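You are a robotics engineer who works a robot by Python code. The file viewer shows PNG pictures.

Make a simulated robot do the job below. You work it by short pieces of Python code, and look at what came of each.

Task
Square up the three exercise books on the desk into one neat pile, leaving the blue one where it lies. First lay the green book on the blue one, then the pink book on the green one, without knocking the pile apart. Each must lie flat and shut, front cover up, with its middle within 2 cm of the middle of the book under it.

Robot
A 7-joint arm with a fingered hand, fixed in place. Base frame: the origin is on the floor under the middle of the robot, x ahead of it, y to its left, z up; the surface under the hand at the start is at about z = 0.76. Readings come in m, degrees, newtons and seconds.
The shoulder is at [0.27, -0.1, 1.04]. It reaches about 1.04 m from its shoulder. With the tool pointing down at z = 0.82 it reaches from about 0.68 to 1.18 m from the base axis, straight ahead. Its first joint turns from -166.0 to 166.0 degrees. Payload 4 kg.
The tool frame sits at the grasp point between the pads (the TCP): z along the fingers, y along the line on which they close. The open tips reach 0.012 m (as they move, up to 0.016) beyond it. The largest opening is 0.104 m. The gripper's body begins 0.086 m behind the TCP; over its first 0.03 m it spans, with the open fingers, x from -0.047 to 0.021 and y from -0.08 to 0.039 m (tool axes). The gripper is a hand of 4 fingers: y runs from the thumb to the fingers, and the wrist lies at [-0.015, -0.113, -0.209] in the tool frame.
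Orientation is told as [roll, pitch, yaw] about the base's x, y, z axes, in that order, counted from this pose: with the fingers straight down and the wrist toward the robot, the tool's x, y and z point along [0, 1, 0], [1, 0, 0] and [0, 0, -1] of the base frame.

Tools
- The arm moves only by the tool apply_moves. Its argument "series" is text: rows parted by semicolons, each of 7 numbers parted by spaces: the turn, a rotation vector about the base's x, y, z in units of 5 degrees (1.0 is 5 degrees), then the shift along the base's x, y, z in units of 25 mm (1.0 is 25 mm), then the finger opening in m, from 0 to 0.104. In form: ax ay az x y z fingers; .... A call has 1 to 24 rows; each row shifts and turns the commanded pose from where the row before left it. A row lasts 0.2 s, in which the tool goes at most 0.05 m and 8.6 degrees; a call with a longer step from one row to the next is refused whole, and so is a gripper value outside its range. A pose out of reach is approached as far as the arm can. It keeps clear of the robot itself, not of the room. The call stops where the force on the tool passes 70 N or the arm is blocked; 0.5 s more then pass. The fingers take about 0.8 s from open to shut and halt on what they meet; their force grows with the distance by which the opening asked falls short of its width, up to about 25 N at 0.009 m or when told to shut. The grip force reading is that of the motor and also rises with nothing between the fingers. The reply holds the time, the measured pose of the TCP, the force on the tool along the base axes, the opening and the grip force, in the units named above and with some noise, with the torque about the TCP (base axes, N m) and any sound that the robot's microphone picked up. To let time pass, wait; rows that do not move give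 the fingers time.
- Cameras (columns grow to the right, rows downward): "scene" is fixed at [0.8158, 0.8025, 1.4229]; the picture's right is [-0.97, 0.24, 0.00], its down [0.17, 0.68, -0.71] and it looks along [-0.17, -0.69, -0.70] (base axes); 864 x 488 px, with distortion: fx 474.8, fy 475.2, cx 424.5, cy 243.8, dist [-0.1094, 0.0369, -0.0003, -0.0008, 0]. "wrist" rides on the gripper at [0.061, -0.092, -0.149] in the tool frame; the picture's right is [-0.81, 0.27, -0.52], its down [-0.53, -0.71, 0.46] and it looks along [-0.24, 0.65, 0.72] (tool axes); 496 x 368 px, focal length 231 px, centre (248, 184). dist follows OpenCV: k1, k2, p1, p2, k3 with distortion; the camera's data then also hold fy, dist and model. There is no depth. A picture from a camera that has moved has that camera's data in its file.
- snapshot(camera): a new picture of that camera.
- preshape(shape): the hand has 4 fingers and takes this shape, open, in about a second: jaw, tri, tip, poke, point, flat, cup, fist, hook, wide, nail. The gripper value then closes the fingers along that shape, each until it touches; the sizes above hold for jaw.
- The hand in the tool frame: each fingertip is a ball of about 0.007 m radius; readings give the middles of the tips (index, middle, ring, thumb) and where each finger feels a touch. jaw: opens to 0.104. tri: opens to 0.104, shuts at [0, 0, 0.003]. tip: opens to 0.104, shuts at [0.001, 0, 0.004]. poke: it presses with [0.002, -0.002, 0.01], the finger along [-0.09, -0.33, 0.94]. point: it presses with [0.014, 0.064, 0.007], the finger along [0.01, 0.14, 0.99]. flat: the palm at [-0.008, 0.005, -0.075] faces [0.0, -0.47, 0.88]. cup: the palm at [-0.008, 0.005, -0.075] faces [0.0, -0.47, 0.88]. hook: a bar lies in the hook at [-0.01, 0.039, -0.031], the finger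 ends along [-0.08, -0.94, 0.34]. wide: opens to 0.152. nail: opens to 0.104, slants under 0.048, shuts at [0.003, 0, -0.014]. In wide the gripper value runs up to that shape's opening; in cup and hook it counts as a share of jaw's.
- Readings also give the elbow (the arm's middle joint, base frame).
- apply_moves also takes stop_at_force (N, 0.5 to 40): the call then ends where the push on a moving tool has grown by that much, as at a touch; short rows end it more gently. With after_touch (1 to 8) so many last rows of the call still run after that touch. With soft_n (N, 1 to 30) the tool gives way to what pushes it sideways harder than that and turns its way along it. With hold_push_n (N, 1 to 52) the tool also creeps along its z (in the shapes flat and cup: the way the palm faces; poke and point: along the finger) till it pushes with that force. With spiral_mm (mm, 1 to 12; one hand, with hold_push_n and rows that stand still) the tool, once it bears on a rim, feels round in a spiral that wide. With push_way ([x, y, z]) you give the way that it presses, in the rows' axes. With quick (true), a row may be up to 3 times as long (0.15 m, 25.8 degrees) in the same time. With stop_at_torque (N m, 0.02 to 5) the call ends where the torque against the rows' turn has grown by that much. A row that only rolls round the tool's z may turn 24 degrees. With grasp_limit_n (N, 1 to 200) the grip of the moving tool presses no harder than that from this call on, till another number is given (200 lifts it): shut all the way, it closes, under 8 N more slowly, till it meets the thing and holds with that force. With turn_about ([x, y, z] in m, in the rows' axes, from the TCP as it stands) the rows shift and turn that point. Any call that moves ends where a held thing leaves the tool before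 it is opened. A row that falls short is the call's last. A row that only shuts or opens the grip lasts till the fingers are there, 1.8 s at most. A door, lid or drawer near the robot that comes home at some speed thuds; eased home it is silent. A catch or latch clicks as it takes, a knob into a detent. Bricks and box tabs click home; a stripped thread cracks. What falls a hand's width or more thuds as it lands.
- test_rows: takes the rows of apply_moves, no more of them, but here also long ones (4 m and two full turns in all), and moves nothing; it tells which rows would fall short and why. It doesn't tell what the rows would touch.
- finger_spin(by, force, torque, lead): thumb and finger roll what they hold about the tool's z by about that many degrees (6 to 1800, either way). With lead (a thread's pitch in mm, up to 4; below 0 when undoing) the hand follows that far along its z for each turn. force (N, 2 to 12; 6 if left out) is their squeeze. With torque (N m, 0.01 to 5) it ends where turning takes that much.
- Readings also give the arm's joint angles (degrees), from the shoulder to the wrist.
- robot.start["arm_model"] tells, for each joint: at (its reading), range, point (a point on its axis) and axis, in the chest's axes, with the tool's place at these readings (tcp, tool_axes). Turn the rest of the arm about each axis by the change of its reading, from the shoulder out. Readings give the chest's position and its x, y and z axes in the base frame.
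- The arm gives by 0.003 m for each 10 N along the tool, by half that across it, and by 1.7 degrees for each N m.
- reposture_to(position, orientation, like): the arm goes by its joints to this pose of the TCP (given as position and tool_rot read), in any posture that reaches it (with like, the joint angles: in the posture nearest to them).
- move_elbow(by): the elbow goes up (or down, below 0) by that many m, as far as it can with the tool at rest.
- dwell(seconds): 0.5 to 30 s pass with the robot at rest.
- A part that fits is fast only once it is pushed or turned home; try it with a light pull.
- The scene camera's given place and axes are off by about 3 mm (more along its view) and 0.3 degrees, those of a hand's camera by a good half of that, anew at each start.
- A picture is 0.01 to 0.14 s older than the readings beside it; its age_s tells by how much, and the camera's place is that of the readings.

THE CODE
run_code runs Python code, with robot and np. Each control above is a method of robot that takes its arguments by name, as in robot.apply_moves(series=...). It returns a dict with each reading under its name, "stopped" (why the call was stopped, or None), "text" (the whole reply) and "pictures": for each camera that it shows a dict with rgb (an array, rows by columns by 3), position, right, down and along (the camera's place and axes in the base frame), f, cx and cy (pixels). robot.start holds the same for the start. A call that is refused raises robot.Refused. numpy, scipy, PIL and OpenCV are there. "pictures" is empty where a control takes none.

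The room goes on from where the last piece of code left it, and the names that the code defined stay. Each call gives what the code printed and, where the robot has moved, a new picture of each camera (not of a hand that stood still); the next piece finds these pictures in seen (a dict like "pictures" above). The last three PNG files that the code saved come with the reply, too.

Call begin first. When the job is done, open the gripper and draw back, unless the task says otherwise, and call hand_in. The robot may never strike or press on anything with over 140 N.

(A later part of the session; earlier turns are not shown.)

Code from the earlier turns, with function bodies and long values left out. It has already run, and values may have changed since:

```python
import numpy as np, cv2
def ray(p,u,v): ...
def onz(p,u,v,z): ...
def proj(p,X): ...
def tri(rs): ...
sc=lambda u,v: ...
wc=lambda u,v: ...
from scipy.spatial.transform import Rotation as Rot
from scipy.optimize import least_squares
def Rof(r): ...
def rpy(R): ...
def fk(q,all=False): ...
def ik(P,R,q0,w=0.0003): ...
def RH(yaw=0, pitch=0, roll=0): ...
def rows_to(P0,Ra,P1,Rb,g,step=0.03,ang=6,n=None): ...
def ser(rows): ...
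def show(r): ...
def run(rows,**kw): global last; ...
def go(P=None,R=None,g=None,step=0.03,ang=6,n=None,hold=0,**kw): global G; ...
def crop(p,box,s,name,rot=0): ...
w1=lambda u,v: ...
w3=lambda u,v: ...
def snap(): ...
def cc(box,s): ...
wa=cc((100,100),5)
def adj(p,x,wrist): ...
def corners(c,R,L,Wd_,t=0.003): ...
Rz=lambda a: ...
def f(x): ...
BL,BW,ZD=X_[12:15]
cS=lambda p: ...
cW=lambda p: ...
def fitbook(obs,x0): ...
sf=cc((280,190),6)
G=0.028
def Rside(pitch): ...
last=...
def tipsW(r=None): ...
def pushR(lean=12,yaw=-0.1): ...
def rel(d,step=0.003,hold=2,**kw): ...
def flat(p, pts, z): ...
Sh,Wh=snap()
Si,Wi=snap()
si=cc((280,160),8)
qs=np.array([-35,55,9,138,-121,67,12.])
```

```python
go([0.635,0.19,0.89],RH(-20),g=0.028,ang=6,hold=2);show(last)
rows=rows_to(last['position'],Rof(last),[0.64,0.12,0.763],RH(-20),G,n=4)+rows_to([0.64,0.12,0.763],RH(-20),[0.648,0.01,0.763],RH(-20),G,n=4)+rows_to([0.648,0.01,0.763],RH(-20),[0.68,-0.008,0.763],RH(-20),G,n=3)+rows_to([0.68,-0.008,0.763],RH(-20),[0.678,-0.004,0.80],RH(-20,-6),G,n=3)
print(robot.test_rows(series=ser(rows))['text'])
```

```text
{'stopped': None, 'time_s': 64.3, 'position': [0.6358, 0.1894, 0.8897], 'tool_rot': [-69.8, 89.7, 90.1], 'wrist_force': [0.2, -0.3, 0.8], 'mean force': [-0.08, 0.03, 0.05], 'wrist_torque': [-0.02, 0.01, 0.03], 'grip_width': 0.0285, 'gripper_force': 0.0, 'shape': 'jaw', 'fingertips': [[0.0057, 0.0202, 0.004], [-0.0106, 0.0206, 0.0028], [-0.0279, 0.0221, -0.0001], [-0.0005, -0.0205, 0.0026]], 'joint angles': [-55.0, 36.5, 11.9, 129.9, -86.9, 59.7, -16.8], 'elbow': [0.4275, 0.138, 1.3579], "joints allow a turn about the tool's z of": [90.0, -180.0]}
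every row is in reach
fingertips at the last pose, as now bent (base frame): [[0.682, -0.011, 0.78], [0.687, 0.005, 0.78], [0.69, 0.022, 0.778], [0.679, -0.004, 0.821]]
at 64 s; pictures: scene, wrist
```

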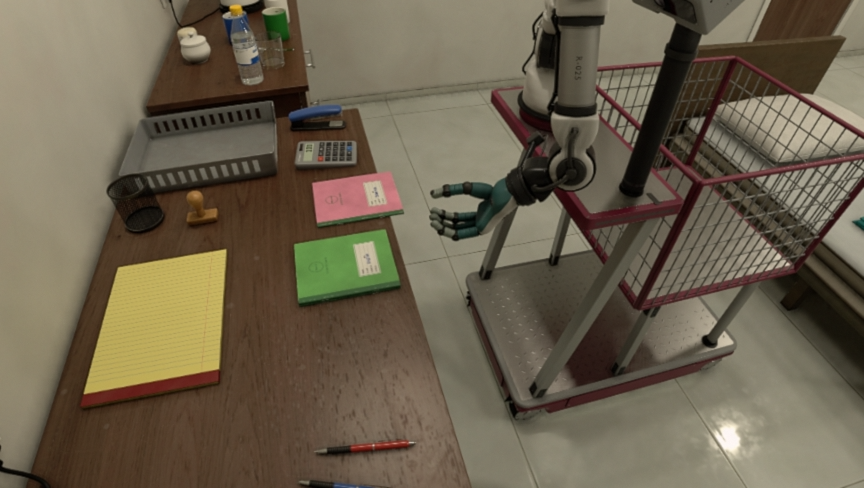

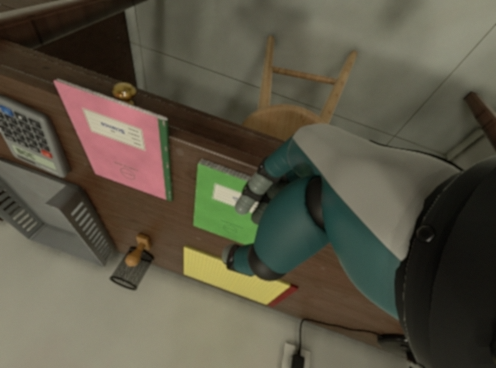

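```python
go([0.638,0.13,0.763],RH(-20),step=0.02,hold=3)
go([0.646,0.012,0.763],RH(-20),step=0.015,hold=4);show(last);print(tipsW())
Sj,Wj=snap();crop(Wj,(100,100,340,320),5,'a.png');crop(Sj,(300,130,520,270),6,'b.png')
```

```text
{'stopped': None, 'time_s': 68.9, 'position': [0.6456, 0.0125, 0.7629], 'tool_rot': [75.4, 89.8, -124.6], 'wrist_force': [0.2, 0.3, 0.1], 'mean force': [-0.12, -0.27, 0.22], 'wrist_torque': [0.0, 0.01, -0.02], 'grip_width': 0.0285, 'gripper_force': 0.1, 'shape': 'jaw', 'fingertips': [[0.0057, 0.0202, 0.004], [-0.0106, 0.0206, 0.0028], [-0.0279, 0.0221, -0.0001], [-0.0005, -0.0205, 0.0026]], 'joint angles': [-46.5, 56.6, 1.0, 145.9, -124.4, 64.7, 22.3], 'elbow': [0.5266, 0.1712, 1.2401], "joints allow a turn about the tool's z of": [0.0, -220.0]}
[[0.6474 0.0057 0.7427]
 [0.6518 0.0214 0.7423]
 [0.655  0.0387 0.7407]
 [0.6483 0.0121 0.7834]]
at 69 s; pictures: scene, wrist, a.png, b.png
```

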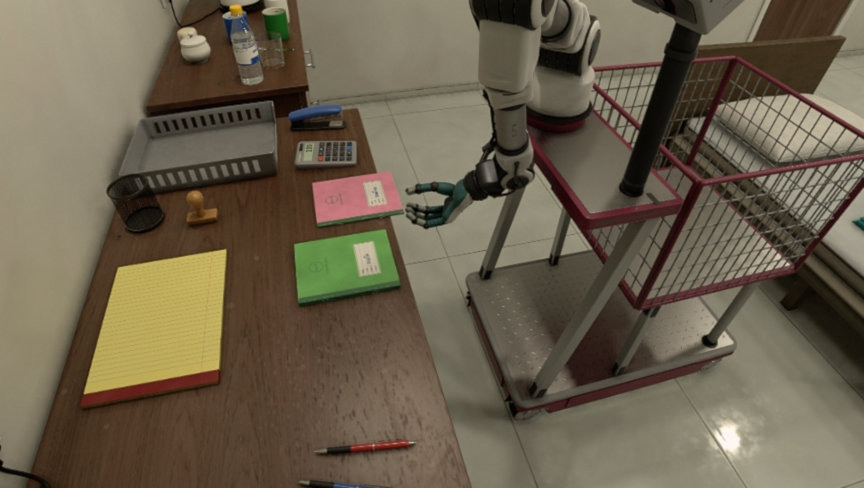

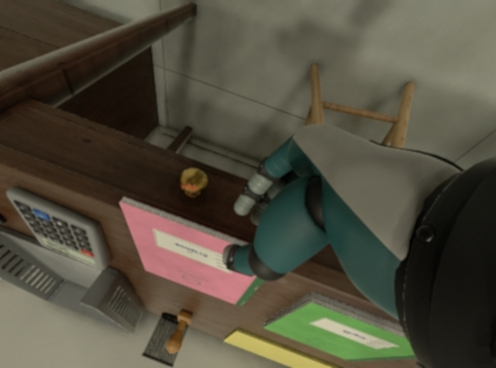

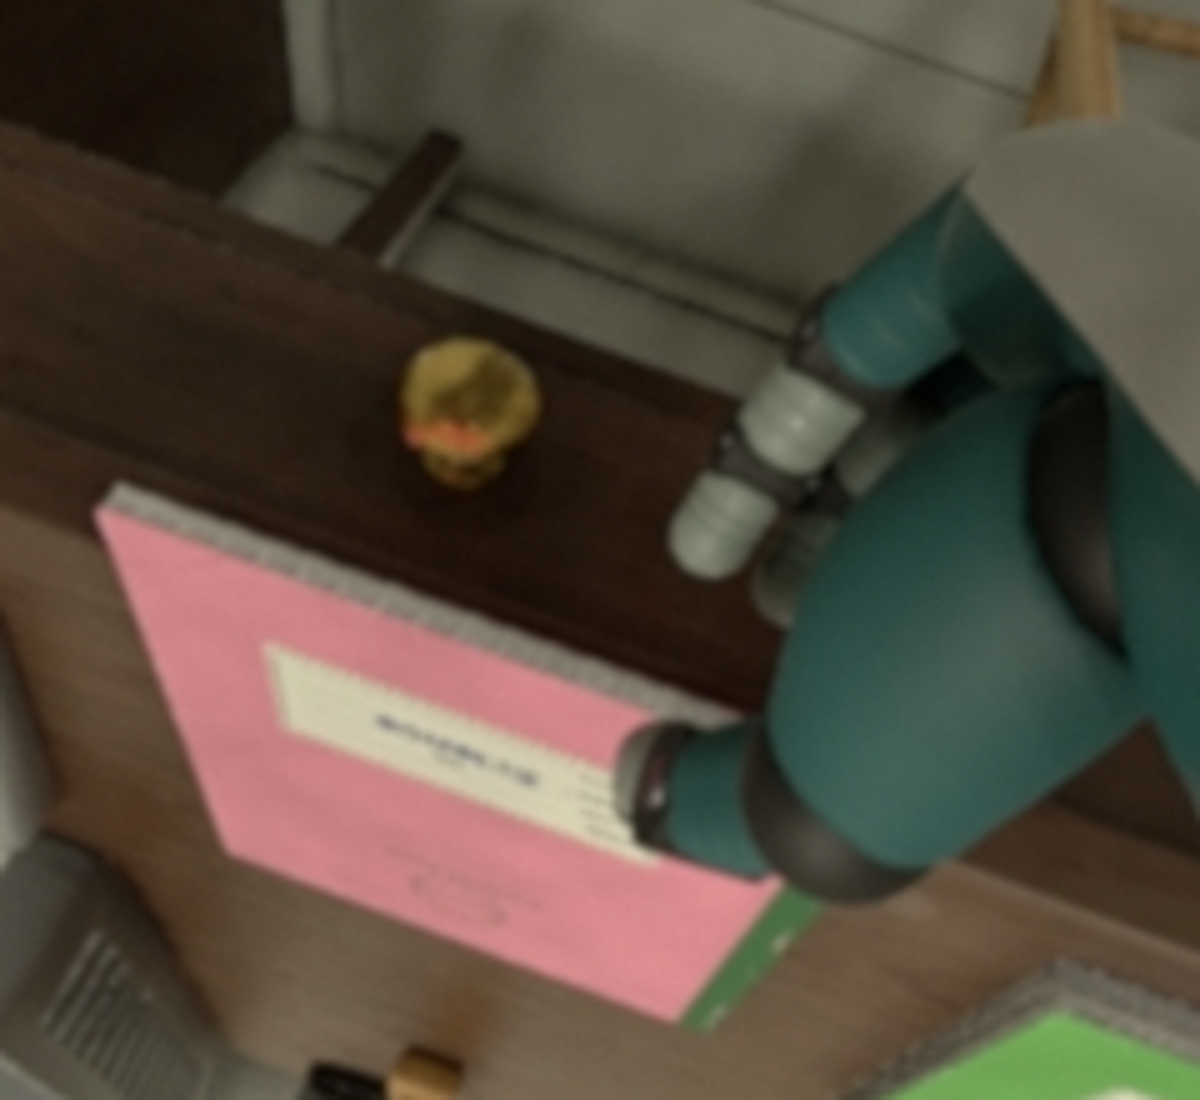

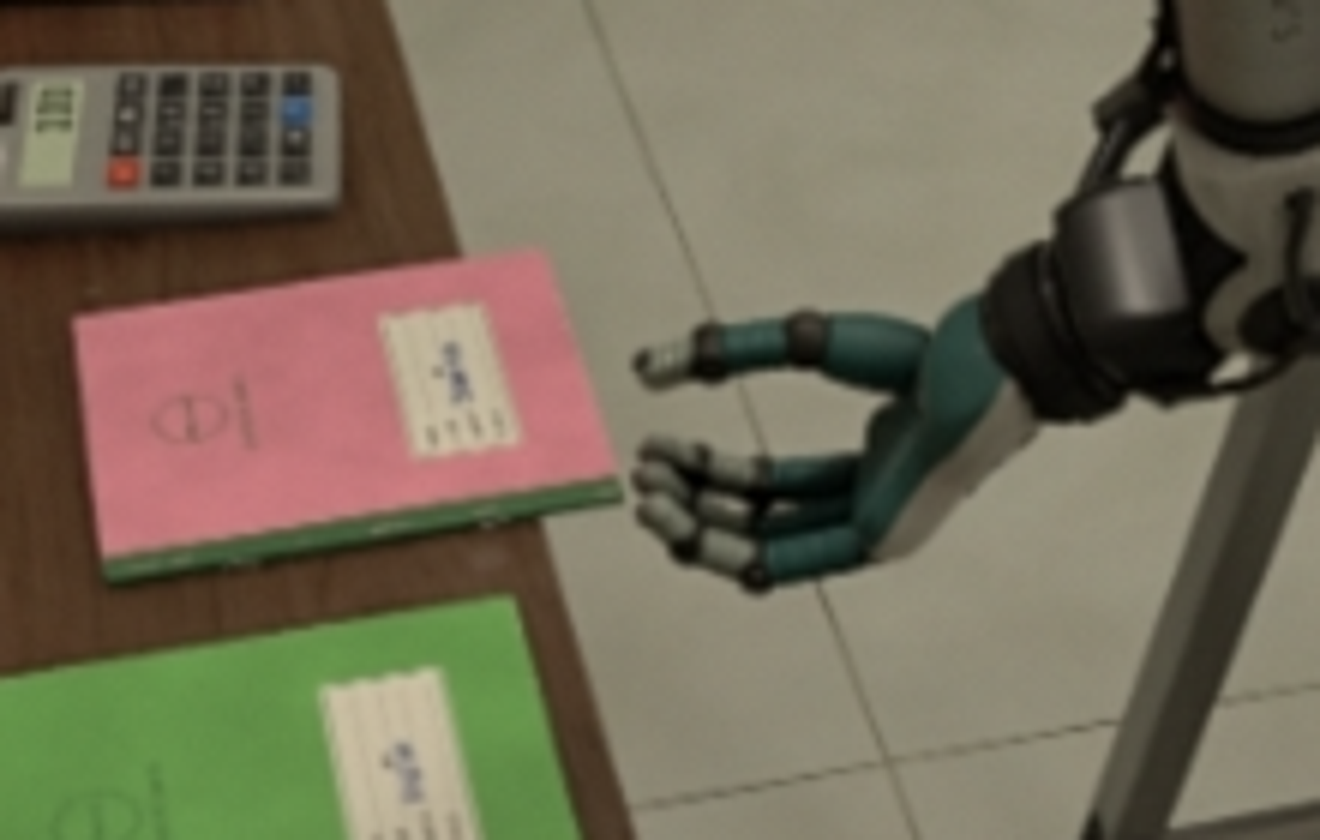

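```python
go([0.670,-0.012,0.763],RH(-19),step=0.005,hold=3,stop_at_force=4)
P=np.array(last['position']);T_=tipsW()
rel([0.6878-T_[2,0],-0.013-P[1],0.7632-P[2]],step=0.002,hold=3,stop_at_force=3);show(last);print(tipsW())
if not last['stopped']:
    G=0.0
    show(run([[0]*6+[g] for g in (0.024,0.02,0.016,0.012,0.008,0.004,0,0,0,0)]));print(tipsW())
Sj,Wj=snap();crop(Wj,(100,100,340,320),5,'a.png');crop(Sj,(300,130,520,270),6,'b.png')
```

```text
{'stopped': None, 'time_s': 73.3, 'position': [0.679, -0.0131, 0.7647], 'tool_rot': [-161.3, 89.7, -0.3], 'wrist_force': [0.5, -0.1, 0.3], 'mean force': [0.33, -0.08, -0.19], 'wrist_torque': [0.01, -0.01, -0.03], 'grip_width': 0.0285, 'gripper_force': 0.0, 'shape': 'jaw', 'fingertips': [[0.0057, 0.0202, 0.004], [-0.0106, 0.0206, 0.0028], [-0.0279, 0.0221, -0.0001], [-0.0005, -0.0205, 0.0026]], 'joint angles': [-41.3, 56.2, -3.0, 145.5, -133.2, 64.8, 22.0], 'elbow': [0.5509, 0.1487, 1.2402], "joints allow a turn about the tool's z of": [0.0, -230.0]}
[[ 0.681  -0.0198  0.7445]
 [ 0.6852 -0.004   0.7441]
 [ 0.6881  0.0133  0.7426]
 [ 0.6815 -0.0135  0.7852]]
{'stopped': None, 'time_s': 76.6, 'position': [0.6789, -0.013, 0.7648], 'tool_rot': [178.5, 89.7, -20.6], 'wrist_force': [0.4, 1.4, 1.1], 'mean force': [0.11, 0.13, 0.61], 'wrist_torque': [-0.05, 0.04, -0.01], 'grip_width': 0.0083, 'gripper_force': 25.3, 'shape': 'jaw', 'fingertips': [[0.0059, 0.0105, 0.0032], [-0.0113, 0.0101, 0.0043], [-0.0273, 0.0097, 0.0008], [0.0006, -0.0058, 0.0008]], 'touch': [[0.0058, 0.0054, 0.0027], [-0.0099, 0.0057, 0.0034], [-0.0266, 0.0046, 0.0002], [0.0011, -0.0006, 0.0015]], 'joint angles': [-41.4, 56.2, -3.0, 145.4, -133.1, 64.6, 21.8], 'elbow': [0.5524, 0.1467, 1.2413], "joints allow a turn about the tool's z of": [0.0, -230.0]}
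[[ 0.68   -0.0196  0.7543]
 [ 0.6867 -0.0037  0.7547]
 [ 0.6886  0.0125  0.7551]
 [ 0.6794 -0.0138  0.7706]]
at 77 s; pictures: scene, wrist, a.png, b.png
```

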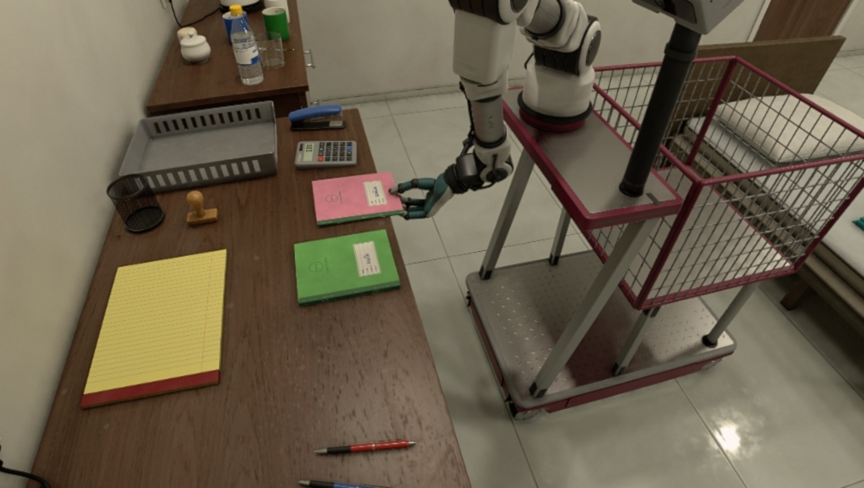

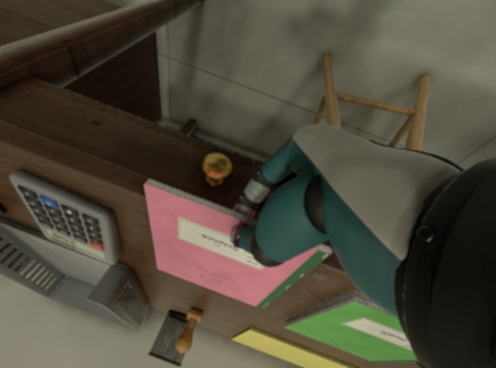

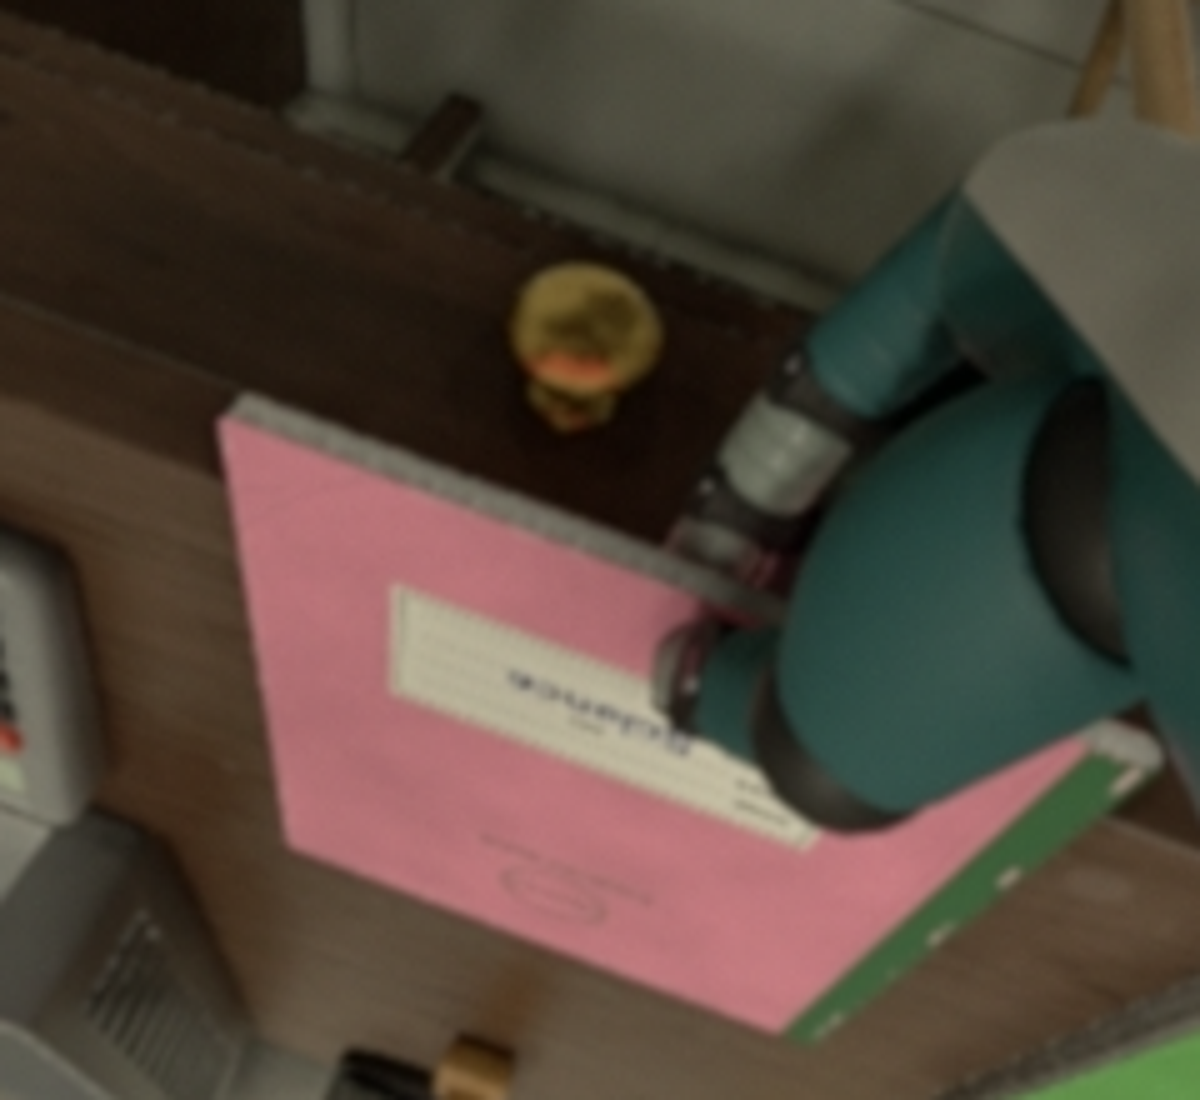

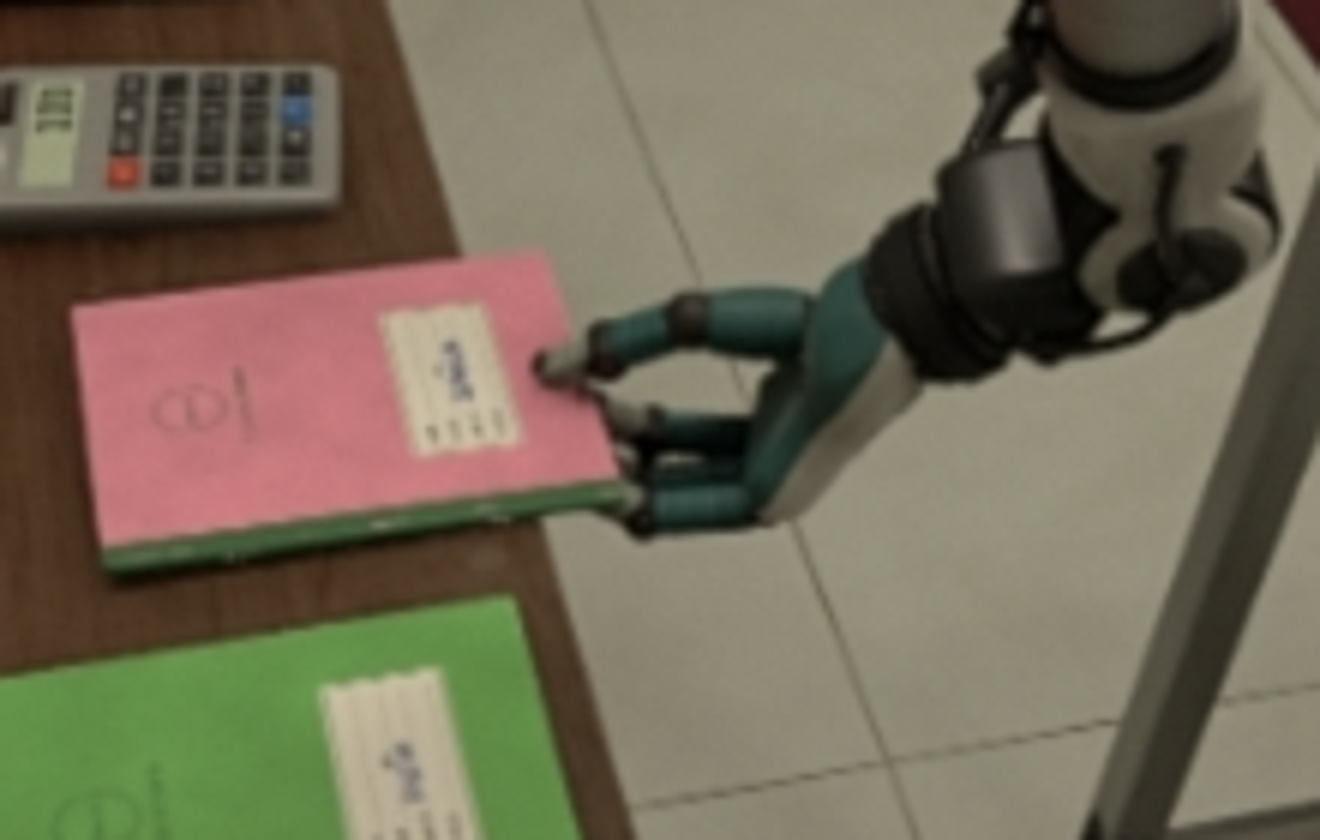

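```python
rel([0,0.004,0.016],step=0.004,hold=0)
rel([0.001,0.022,0.03],step=0.005,hold=3);show(last)
Sk,Wk2=snap();crop(Wk2,(100,100,340,320),5,'a.png');crop(Sk,(300,130,520,270),6,'b.png')
```

```text
{'stopped': None, 'time_s': 80.3, 'position': [0.6803, 0.0138, 0.8097], 'tool_rot': [-158.2, 89.8, 2.8], 'wrist_force': [-0.3, -0.9, -1.1], 'mean force': [-0.14, 0.11, -1.17], 'wrist_torque': [0.0, 0.1, -0.01], 'grip_width': 0.0082, 'gripper_force': 24.8, 'shape': 'jaw', 'fingertips': [[0.0029, 0.0098, 0.0028], [-0.011, 0.0088, 0.0022], [-0.0269, 0.0081, -0.0013], [0.0014, -0.0047, 0.0016]], 'touch': [[0.0044, 0.006, 0.0031], [-0.0099, 0.0041, 0.0032], [-0.0249, 0.0033, -0.001], [0.0004, -0.0003, 0.0]], 'joint angles': [-44.1, 46.9, -1.9, 146.0, -126.3, 59.0, 14.2], 'elbow': [0.5139, 0.1352, 1.299], "joints allow a turn about the tool's z of": [0.0, -230.0]}
at 80 s; pictures: scene, wrist, a.png, b.png
```

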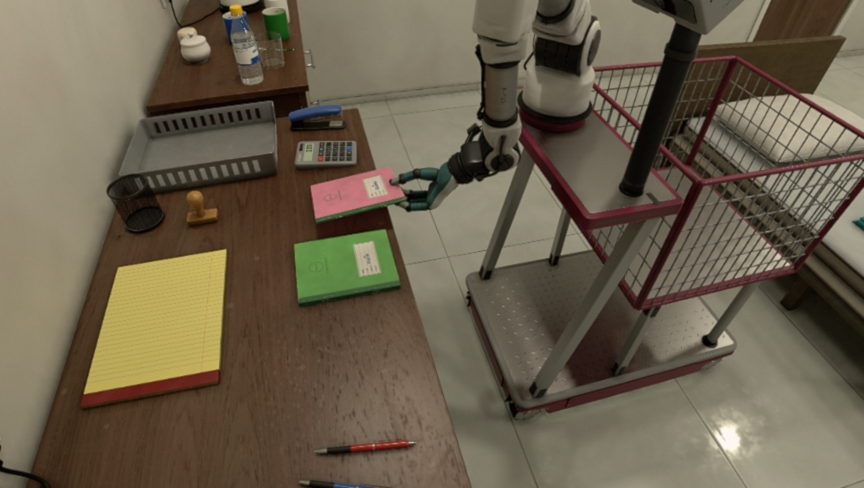

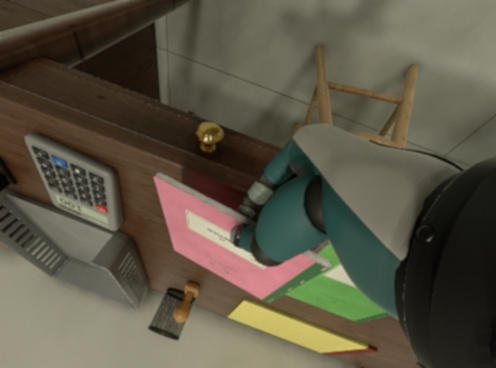

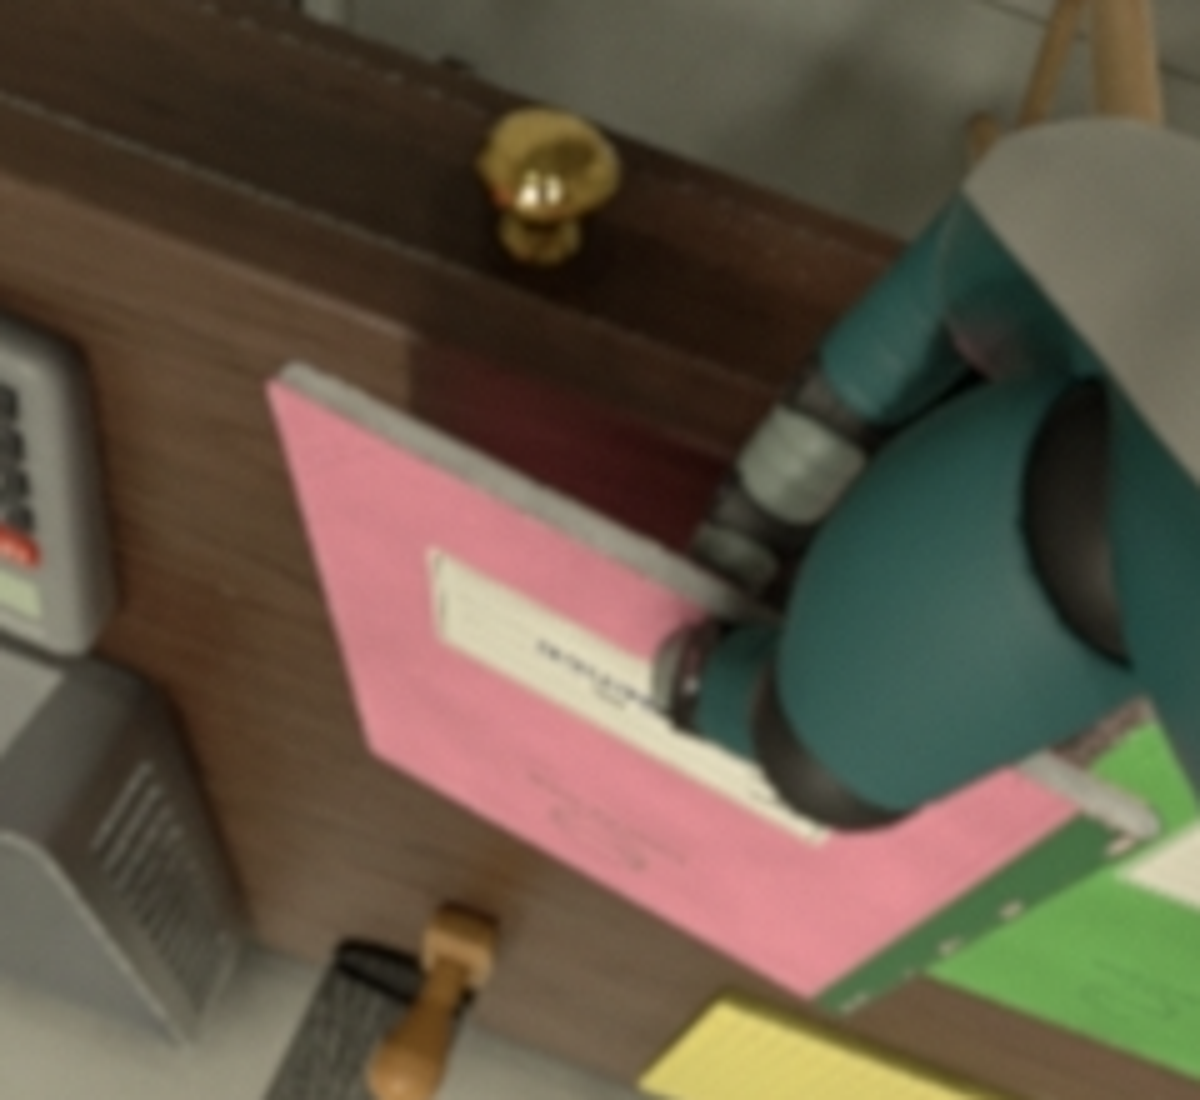

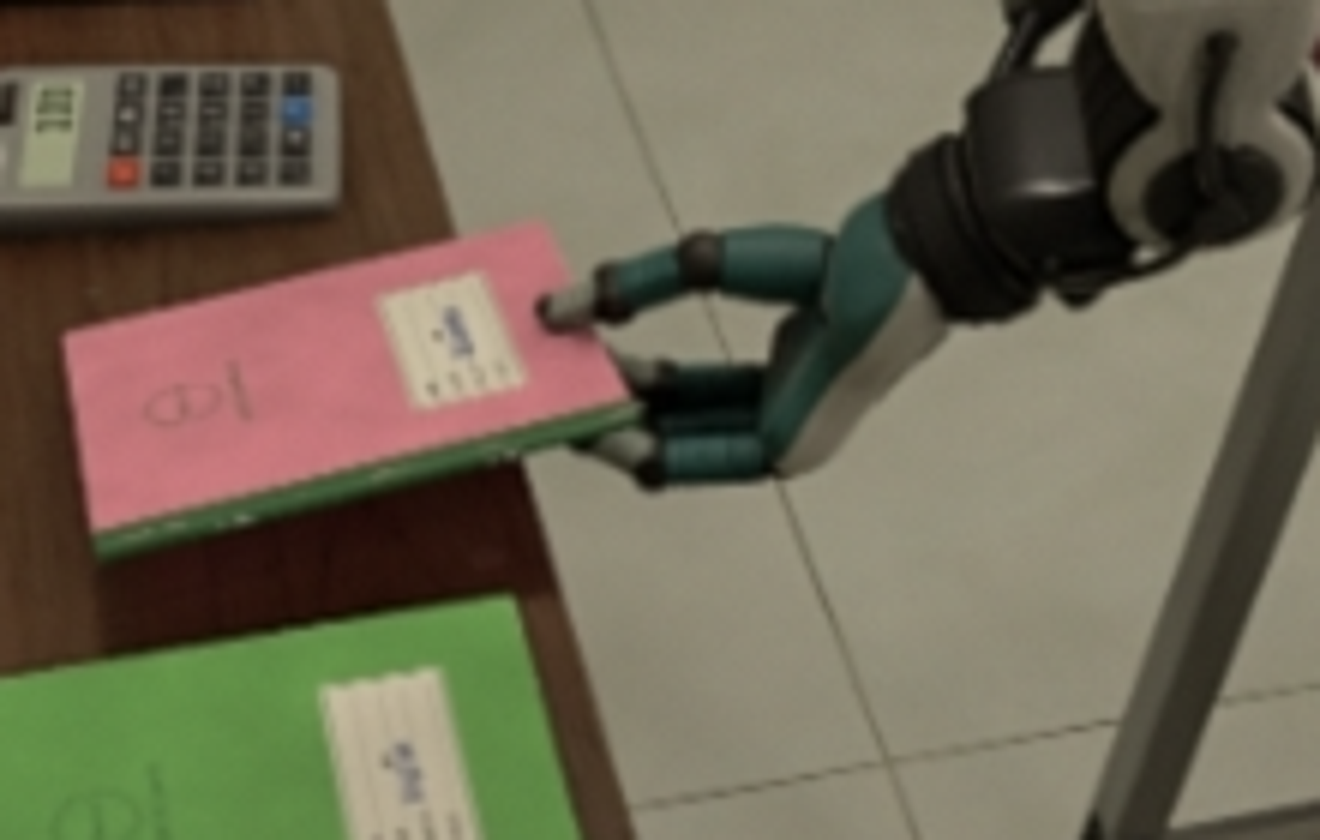

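```python
sk=cc((300,130),6)
ob=[(cS(Sk),i,sk(*uv)) for i,uv in enumerate([(97,549),(62,335),(542,221),(644,412)])]+[(cW(Wk2),i,wa(*uv)) for i,uv in enumerate([(846,1017),(370,749),(267,387),(1150,842)])]
xb=fitbook(ob,np.r_[.76,.0,.80,0,0,0])
P=np.array(last['position']);off=xb[:3]-P
Rb=Rot.from_euler('xyz',xb[3:],degrees=True).as_matrix()
Rt=Rz(-0.1)@Rb.T@Rof(last);off2=Rz(-0.1)@Rb.T@off;print(off,off2)
print(robot.test_rows(series=ser(rows_to(P,Rof(last),[0.682,0.04,0.818],Rt,0,n=8)))['text'])
```

```text
pose [0.7595 0.0098 0.8013 8.4812 4.8821 2.1892] rms 0.6776079002024542
[[ 0.8478  0.0874  0.8016]
 [ 0.8515 -0.0601  0.7797]
 [ 0.6707 -0.0671  0.7951]
 [ 0.6669  0.0805  0.8171]]
[ 0.0792 -0.004  -0.0084] [ 0.0794 -0.0074 -0.0006]
every row is in reach
fingertips at the last pose, as now bent (base frame): [[0.685, 0.035, 0.81], [0.689, 0.049, 0.809], [0.692, 0.065, 0.808], [0.682, 0.04, 0.824]]
at 80 s; pictures: scene, wrist
```

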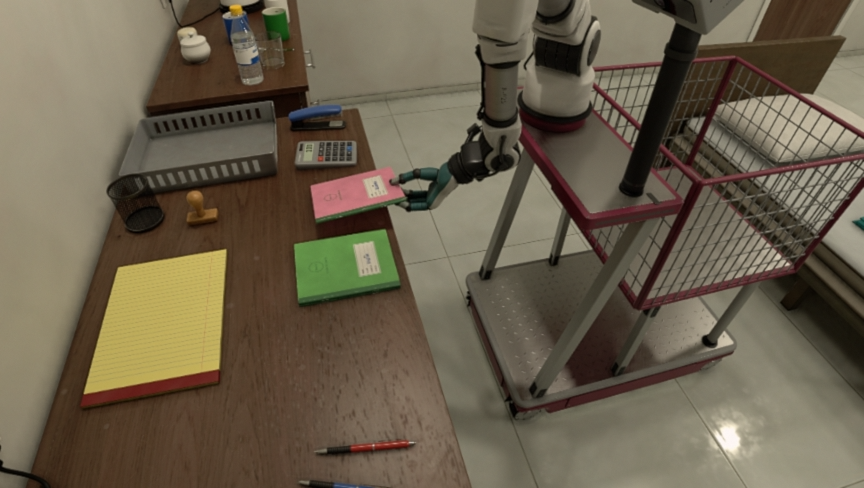

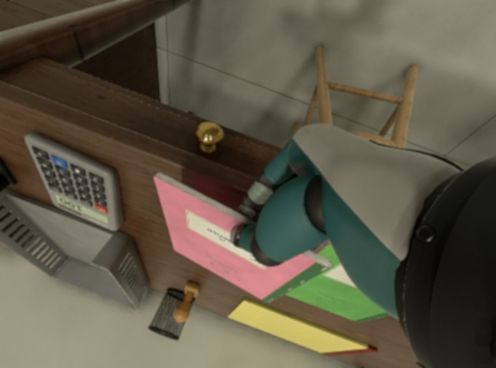

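```python
go([0.682,0.04,0.818],Rt,n=8,hold=2)
go([0.676,0.1795-off2[1],0.812],Rt,step=0.01,hold=3);show(last);print(tipsW())
Sl,Wl=snap();crop(Wl,(100,100,340,320),5,'a.png');crop(Sl,(280,190,500,330),6,'b.png')
```

```text
{'stopped': None, 'time_s': 86.2, 'position': [0.6781, 0.1869, 0.8137], 'tool_rot': [141.7, 80.1, -59.2], 'wrist_force': [-0.5, 0.4, -1.2], 'mean force': [-0.24, 0.24, -0.68], 'wrist_torque': [0.02, 0.07, 0.02], 'grip_width': 0.008, 'gripper_force': 24.9, 'shape': 'jaw', 'fingertips': [[0.0036, 0.0104, 0.002], [-0.0113, 0.0087, 0.003], [-0.0277, 0.0081, -0.0001], [0.0002, -0.0048, 0.001]], 'touch': [[0.0052, 0.0057, 0.0025], [-0.0113, 0.0048, 0.0031], [-0.0269, 0.0027, 0.0012], [0.0005, -0.0003, 0.0003]], 'joint angles': [-59.1, 52.6, 3.3, 121.3, -91.0, 63.4, -14.0], 'elbow': [0.453, 0.2134, 1.2642], "joints allow a turn about the tool's z of": [160.0, -170.0]}
[[0.6796 0.1813 0.8041]
 [0.6857 0.195  0.8043]
 [0.6887 0.2114 0.8028]
 [0.6785 0.1871 0.8186]]
at 86 s; pictures: scene, wrist, a.png, b.png
```

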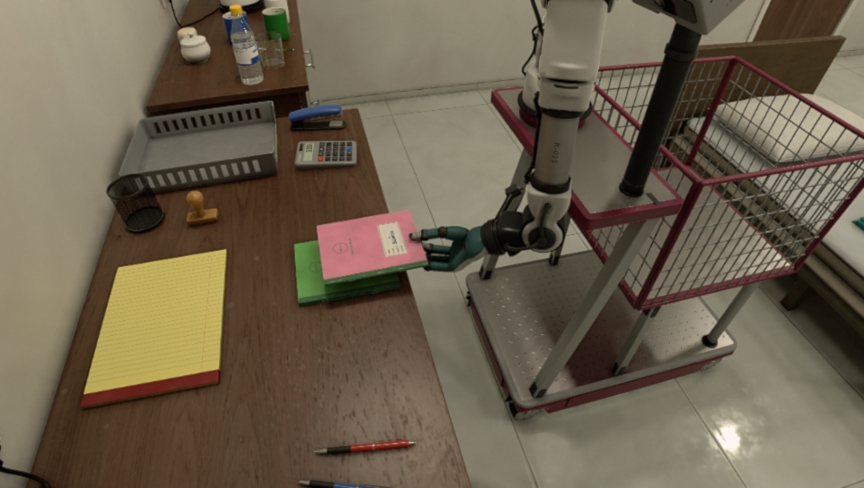

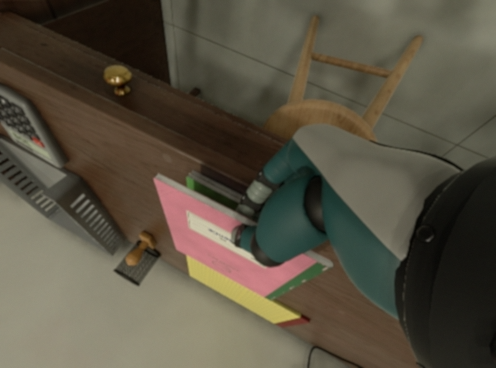

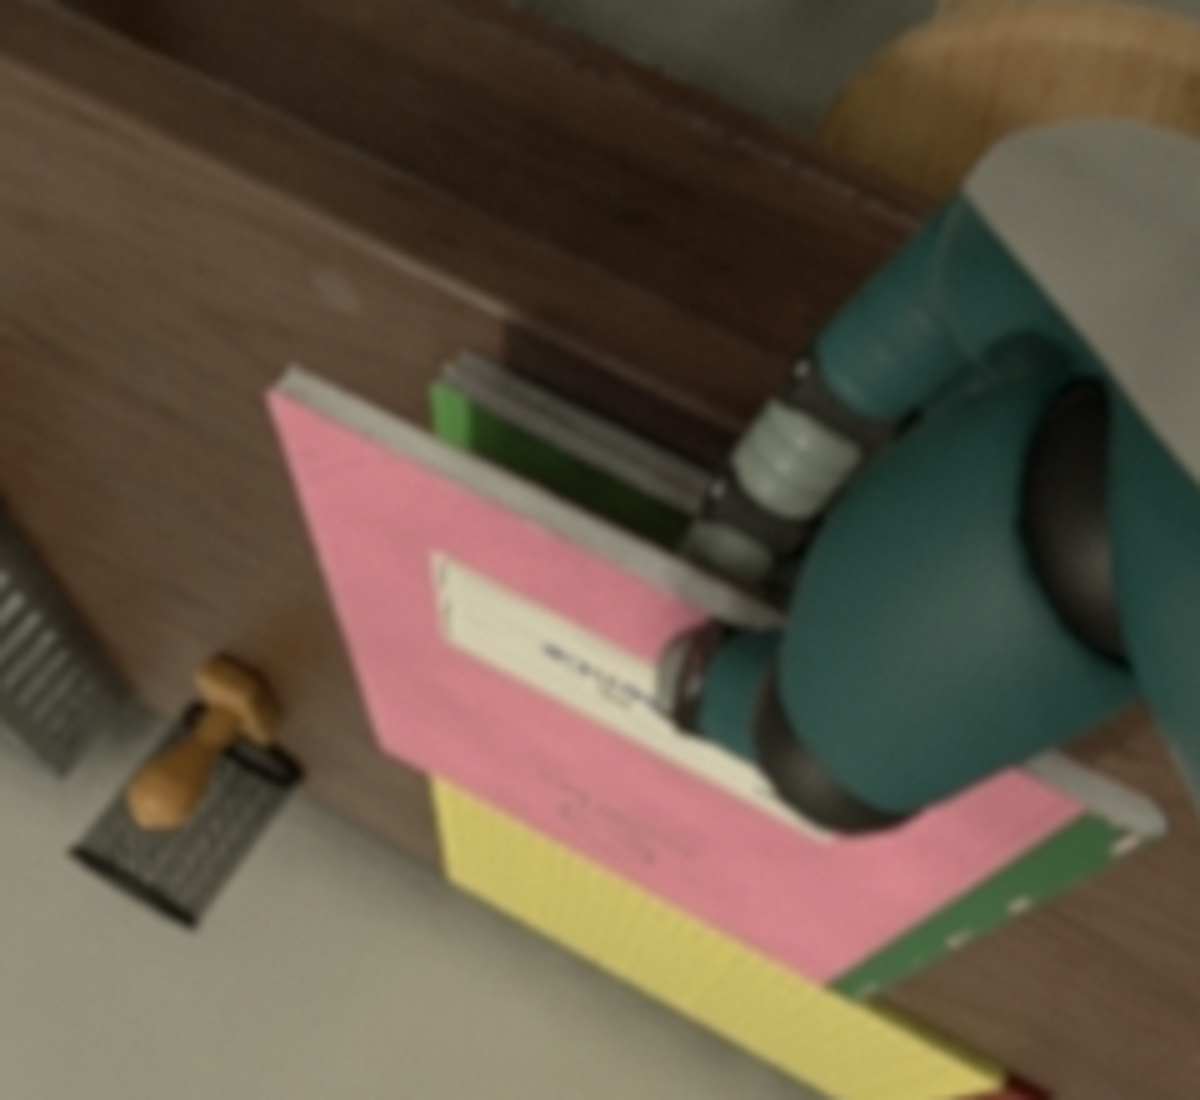

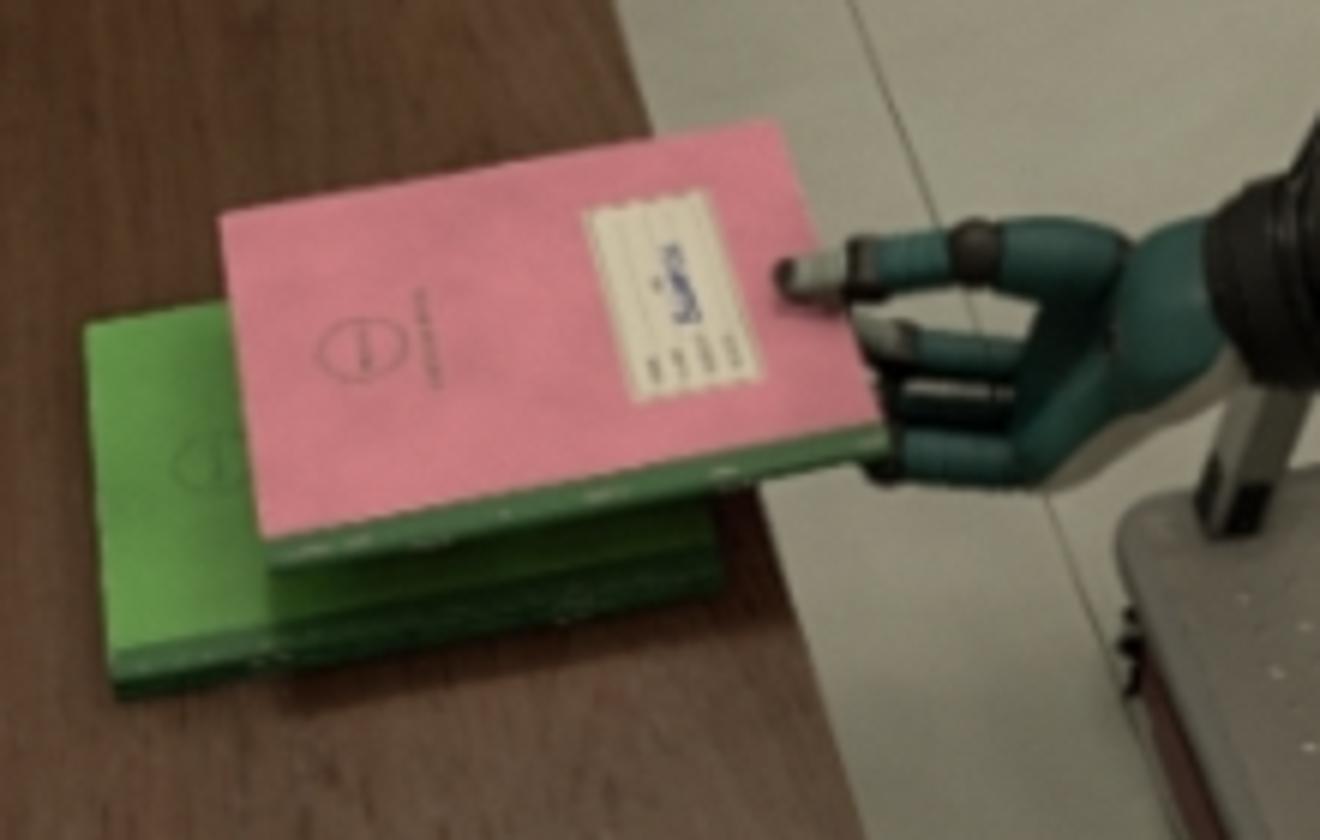

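```python
ob=[(cS(Sl),i,sf(*uv)) for i,uv in enumerate([(266,565),(219,217),(775,118),(889,448)])]+[(cW(Wl),i,wa(*uv)) for i,uv in enumerate([(860,1003),(384,749),(267,395),(1158,840)])]
xb=fitbook(ob,np.r_[.76,.18,.81,0,0,0])
P=np.array(last['position']);off=xb[:3]-P
Rb=Rot.from_euler('xyz',xb[3:],degrees=True).as_matrix()
Rt=Rz(-0.1)@Rb.T@Rof(last);off2=Rz(-0.1)@Rb.T@off;print(off,off2)
go([0.6745,0.1795-off2[1],0.783],Rt,step=0.005,hold=3,stop_at_force=4);show(last);print(tipsW())
Sm,Wm=snap();crop(Wm,(100,100,340,320),5,'a.png');crop(Sm,(280,190,500,330),6,'b.png')
```

```text
pose [ 0.7567  0.1826  0.8106 -0.8998  0.8548  0.2442] rms 0.5100799821708174
[[0.8471 0.2575 0.8051]
 [0.8478 0.1083 0.8074]
 [0.6662 0.1075 0.8102]
 [0.6655 0.2568 0.8078]]
[ 0.0786 -0.0043 -0.0031] [ 0.0786 -0.0048 -0.002 ]
{'stopped': None, 'time_s': 88.4, 'position': [0.6736, 0.1832, 0.7808], 'tool_rot': [149.3, 80.5, -52.1], 'wrist_force': [0.0, -0.4, -0.1], 'mean force': [-0.38, -0.02, -1.28], 'wrist_torque': [0.03, 0.06, -0.02], 'grip_width': 0.008, 'gripper_force': 24.5, 'shape': 'jaw', 'fingertips': [[0.0036, 0.0104, 0.002], [-0.0113, 0.0087, 0.003], [-0.0277, 0.0081, -0.0001], [0.0002, -0.0048, 0.001]], 'touch': [[0.0055, 0.0065, 0.0033], [-0.0109, 0.0041, 0.0021], [-0.0267, 0.0029, 0.0016], [0.0003, 0.0003, 0.0]], 'joint angles': [-59.7, 56.9, 2.9, 120.1, -92.7, 63.6, -9.0], 'elbow': [0.4596, 0.2283, 1.2392], "joints allow a turn about the tool's z of": [160.0, -180.0]}
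[[0.6752 0.1778 0.7711]
 [0.6814 0.1915 0.7717]
 [0.6846 0.2078 0.7705]
 [0.674  0.1833 0.7857]]
at 88 s; pictures: scene, wrist, a.png, b.png
```

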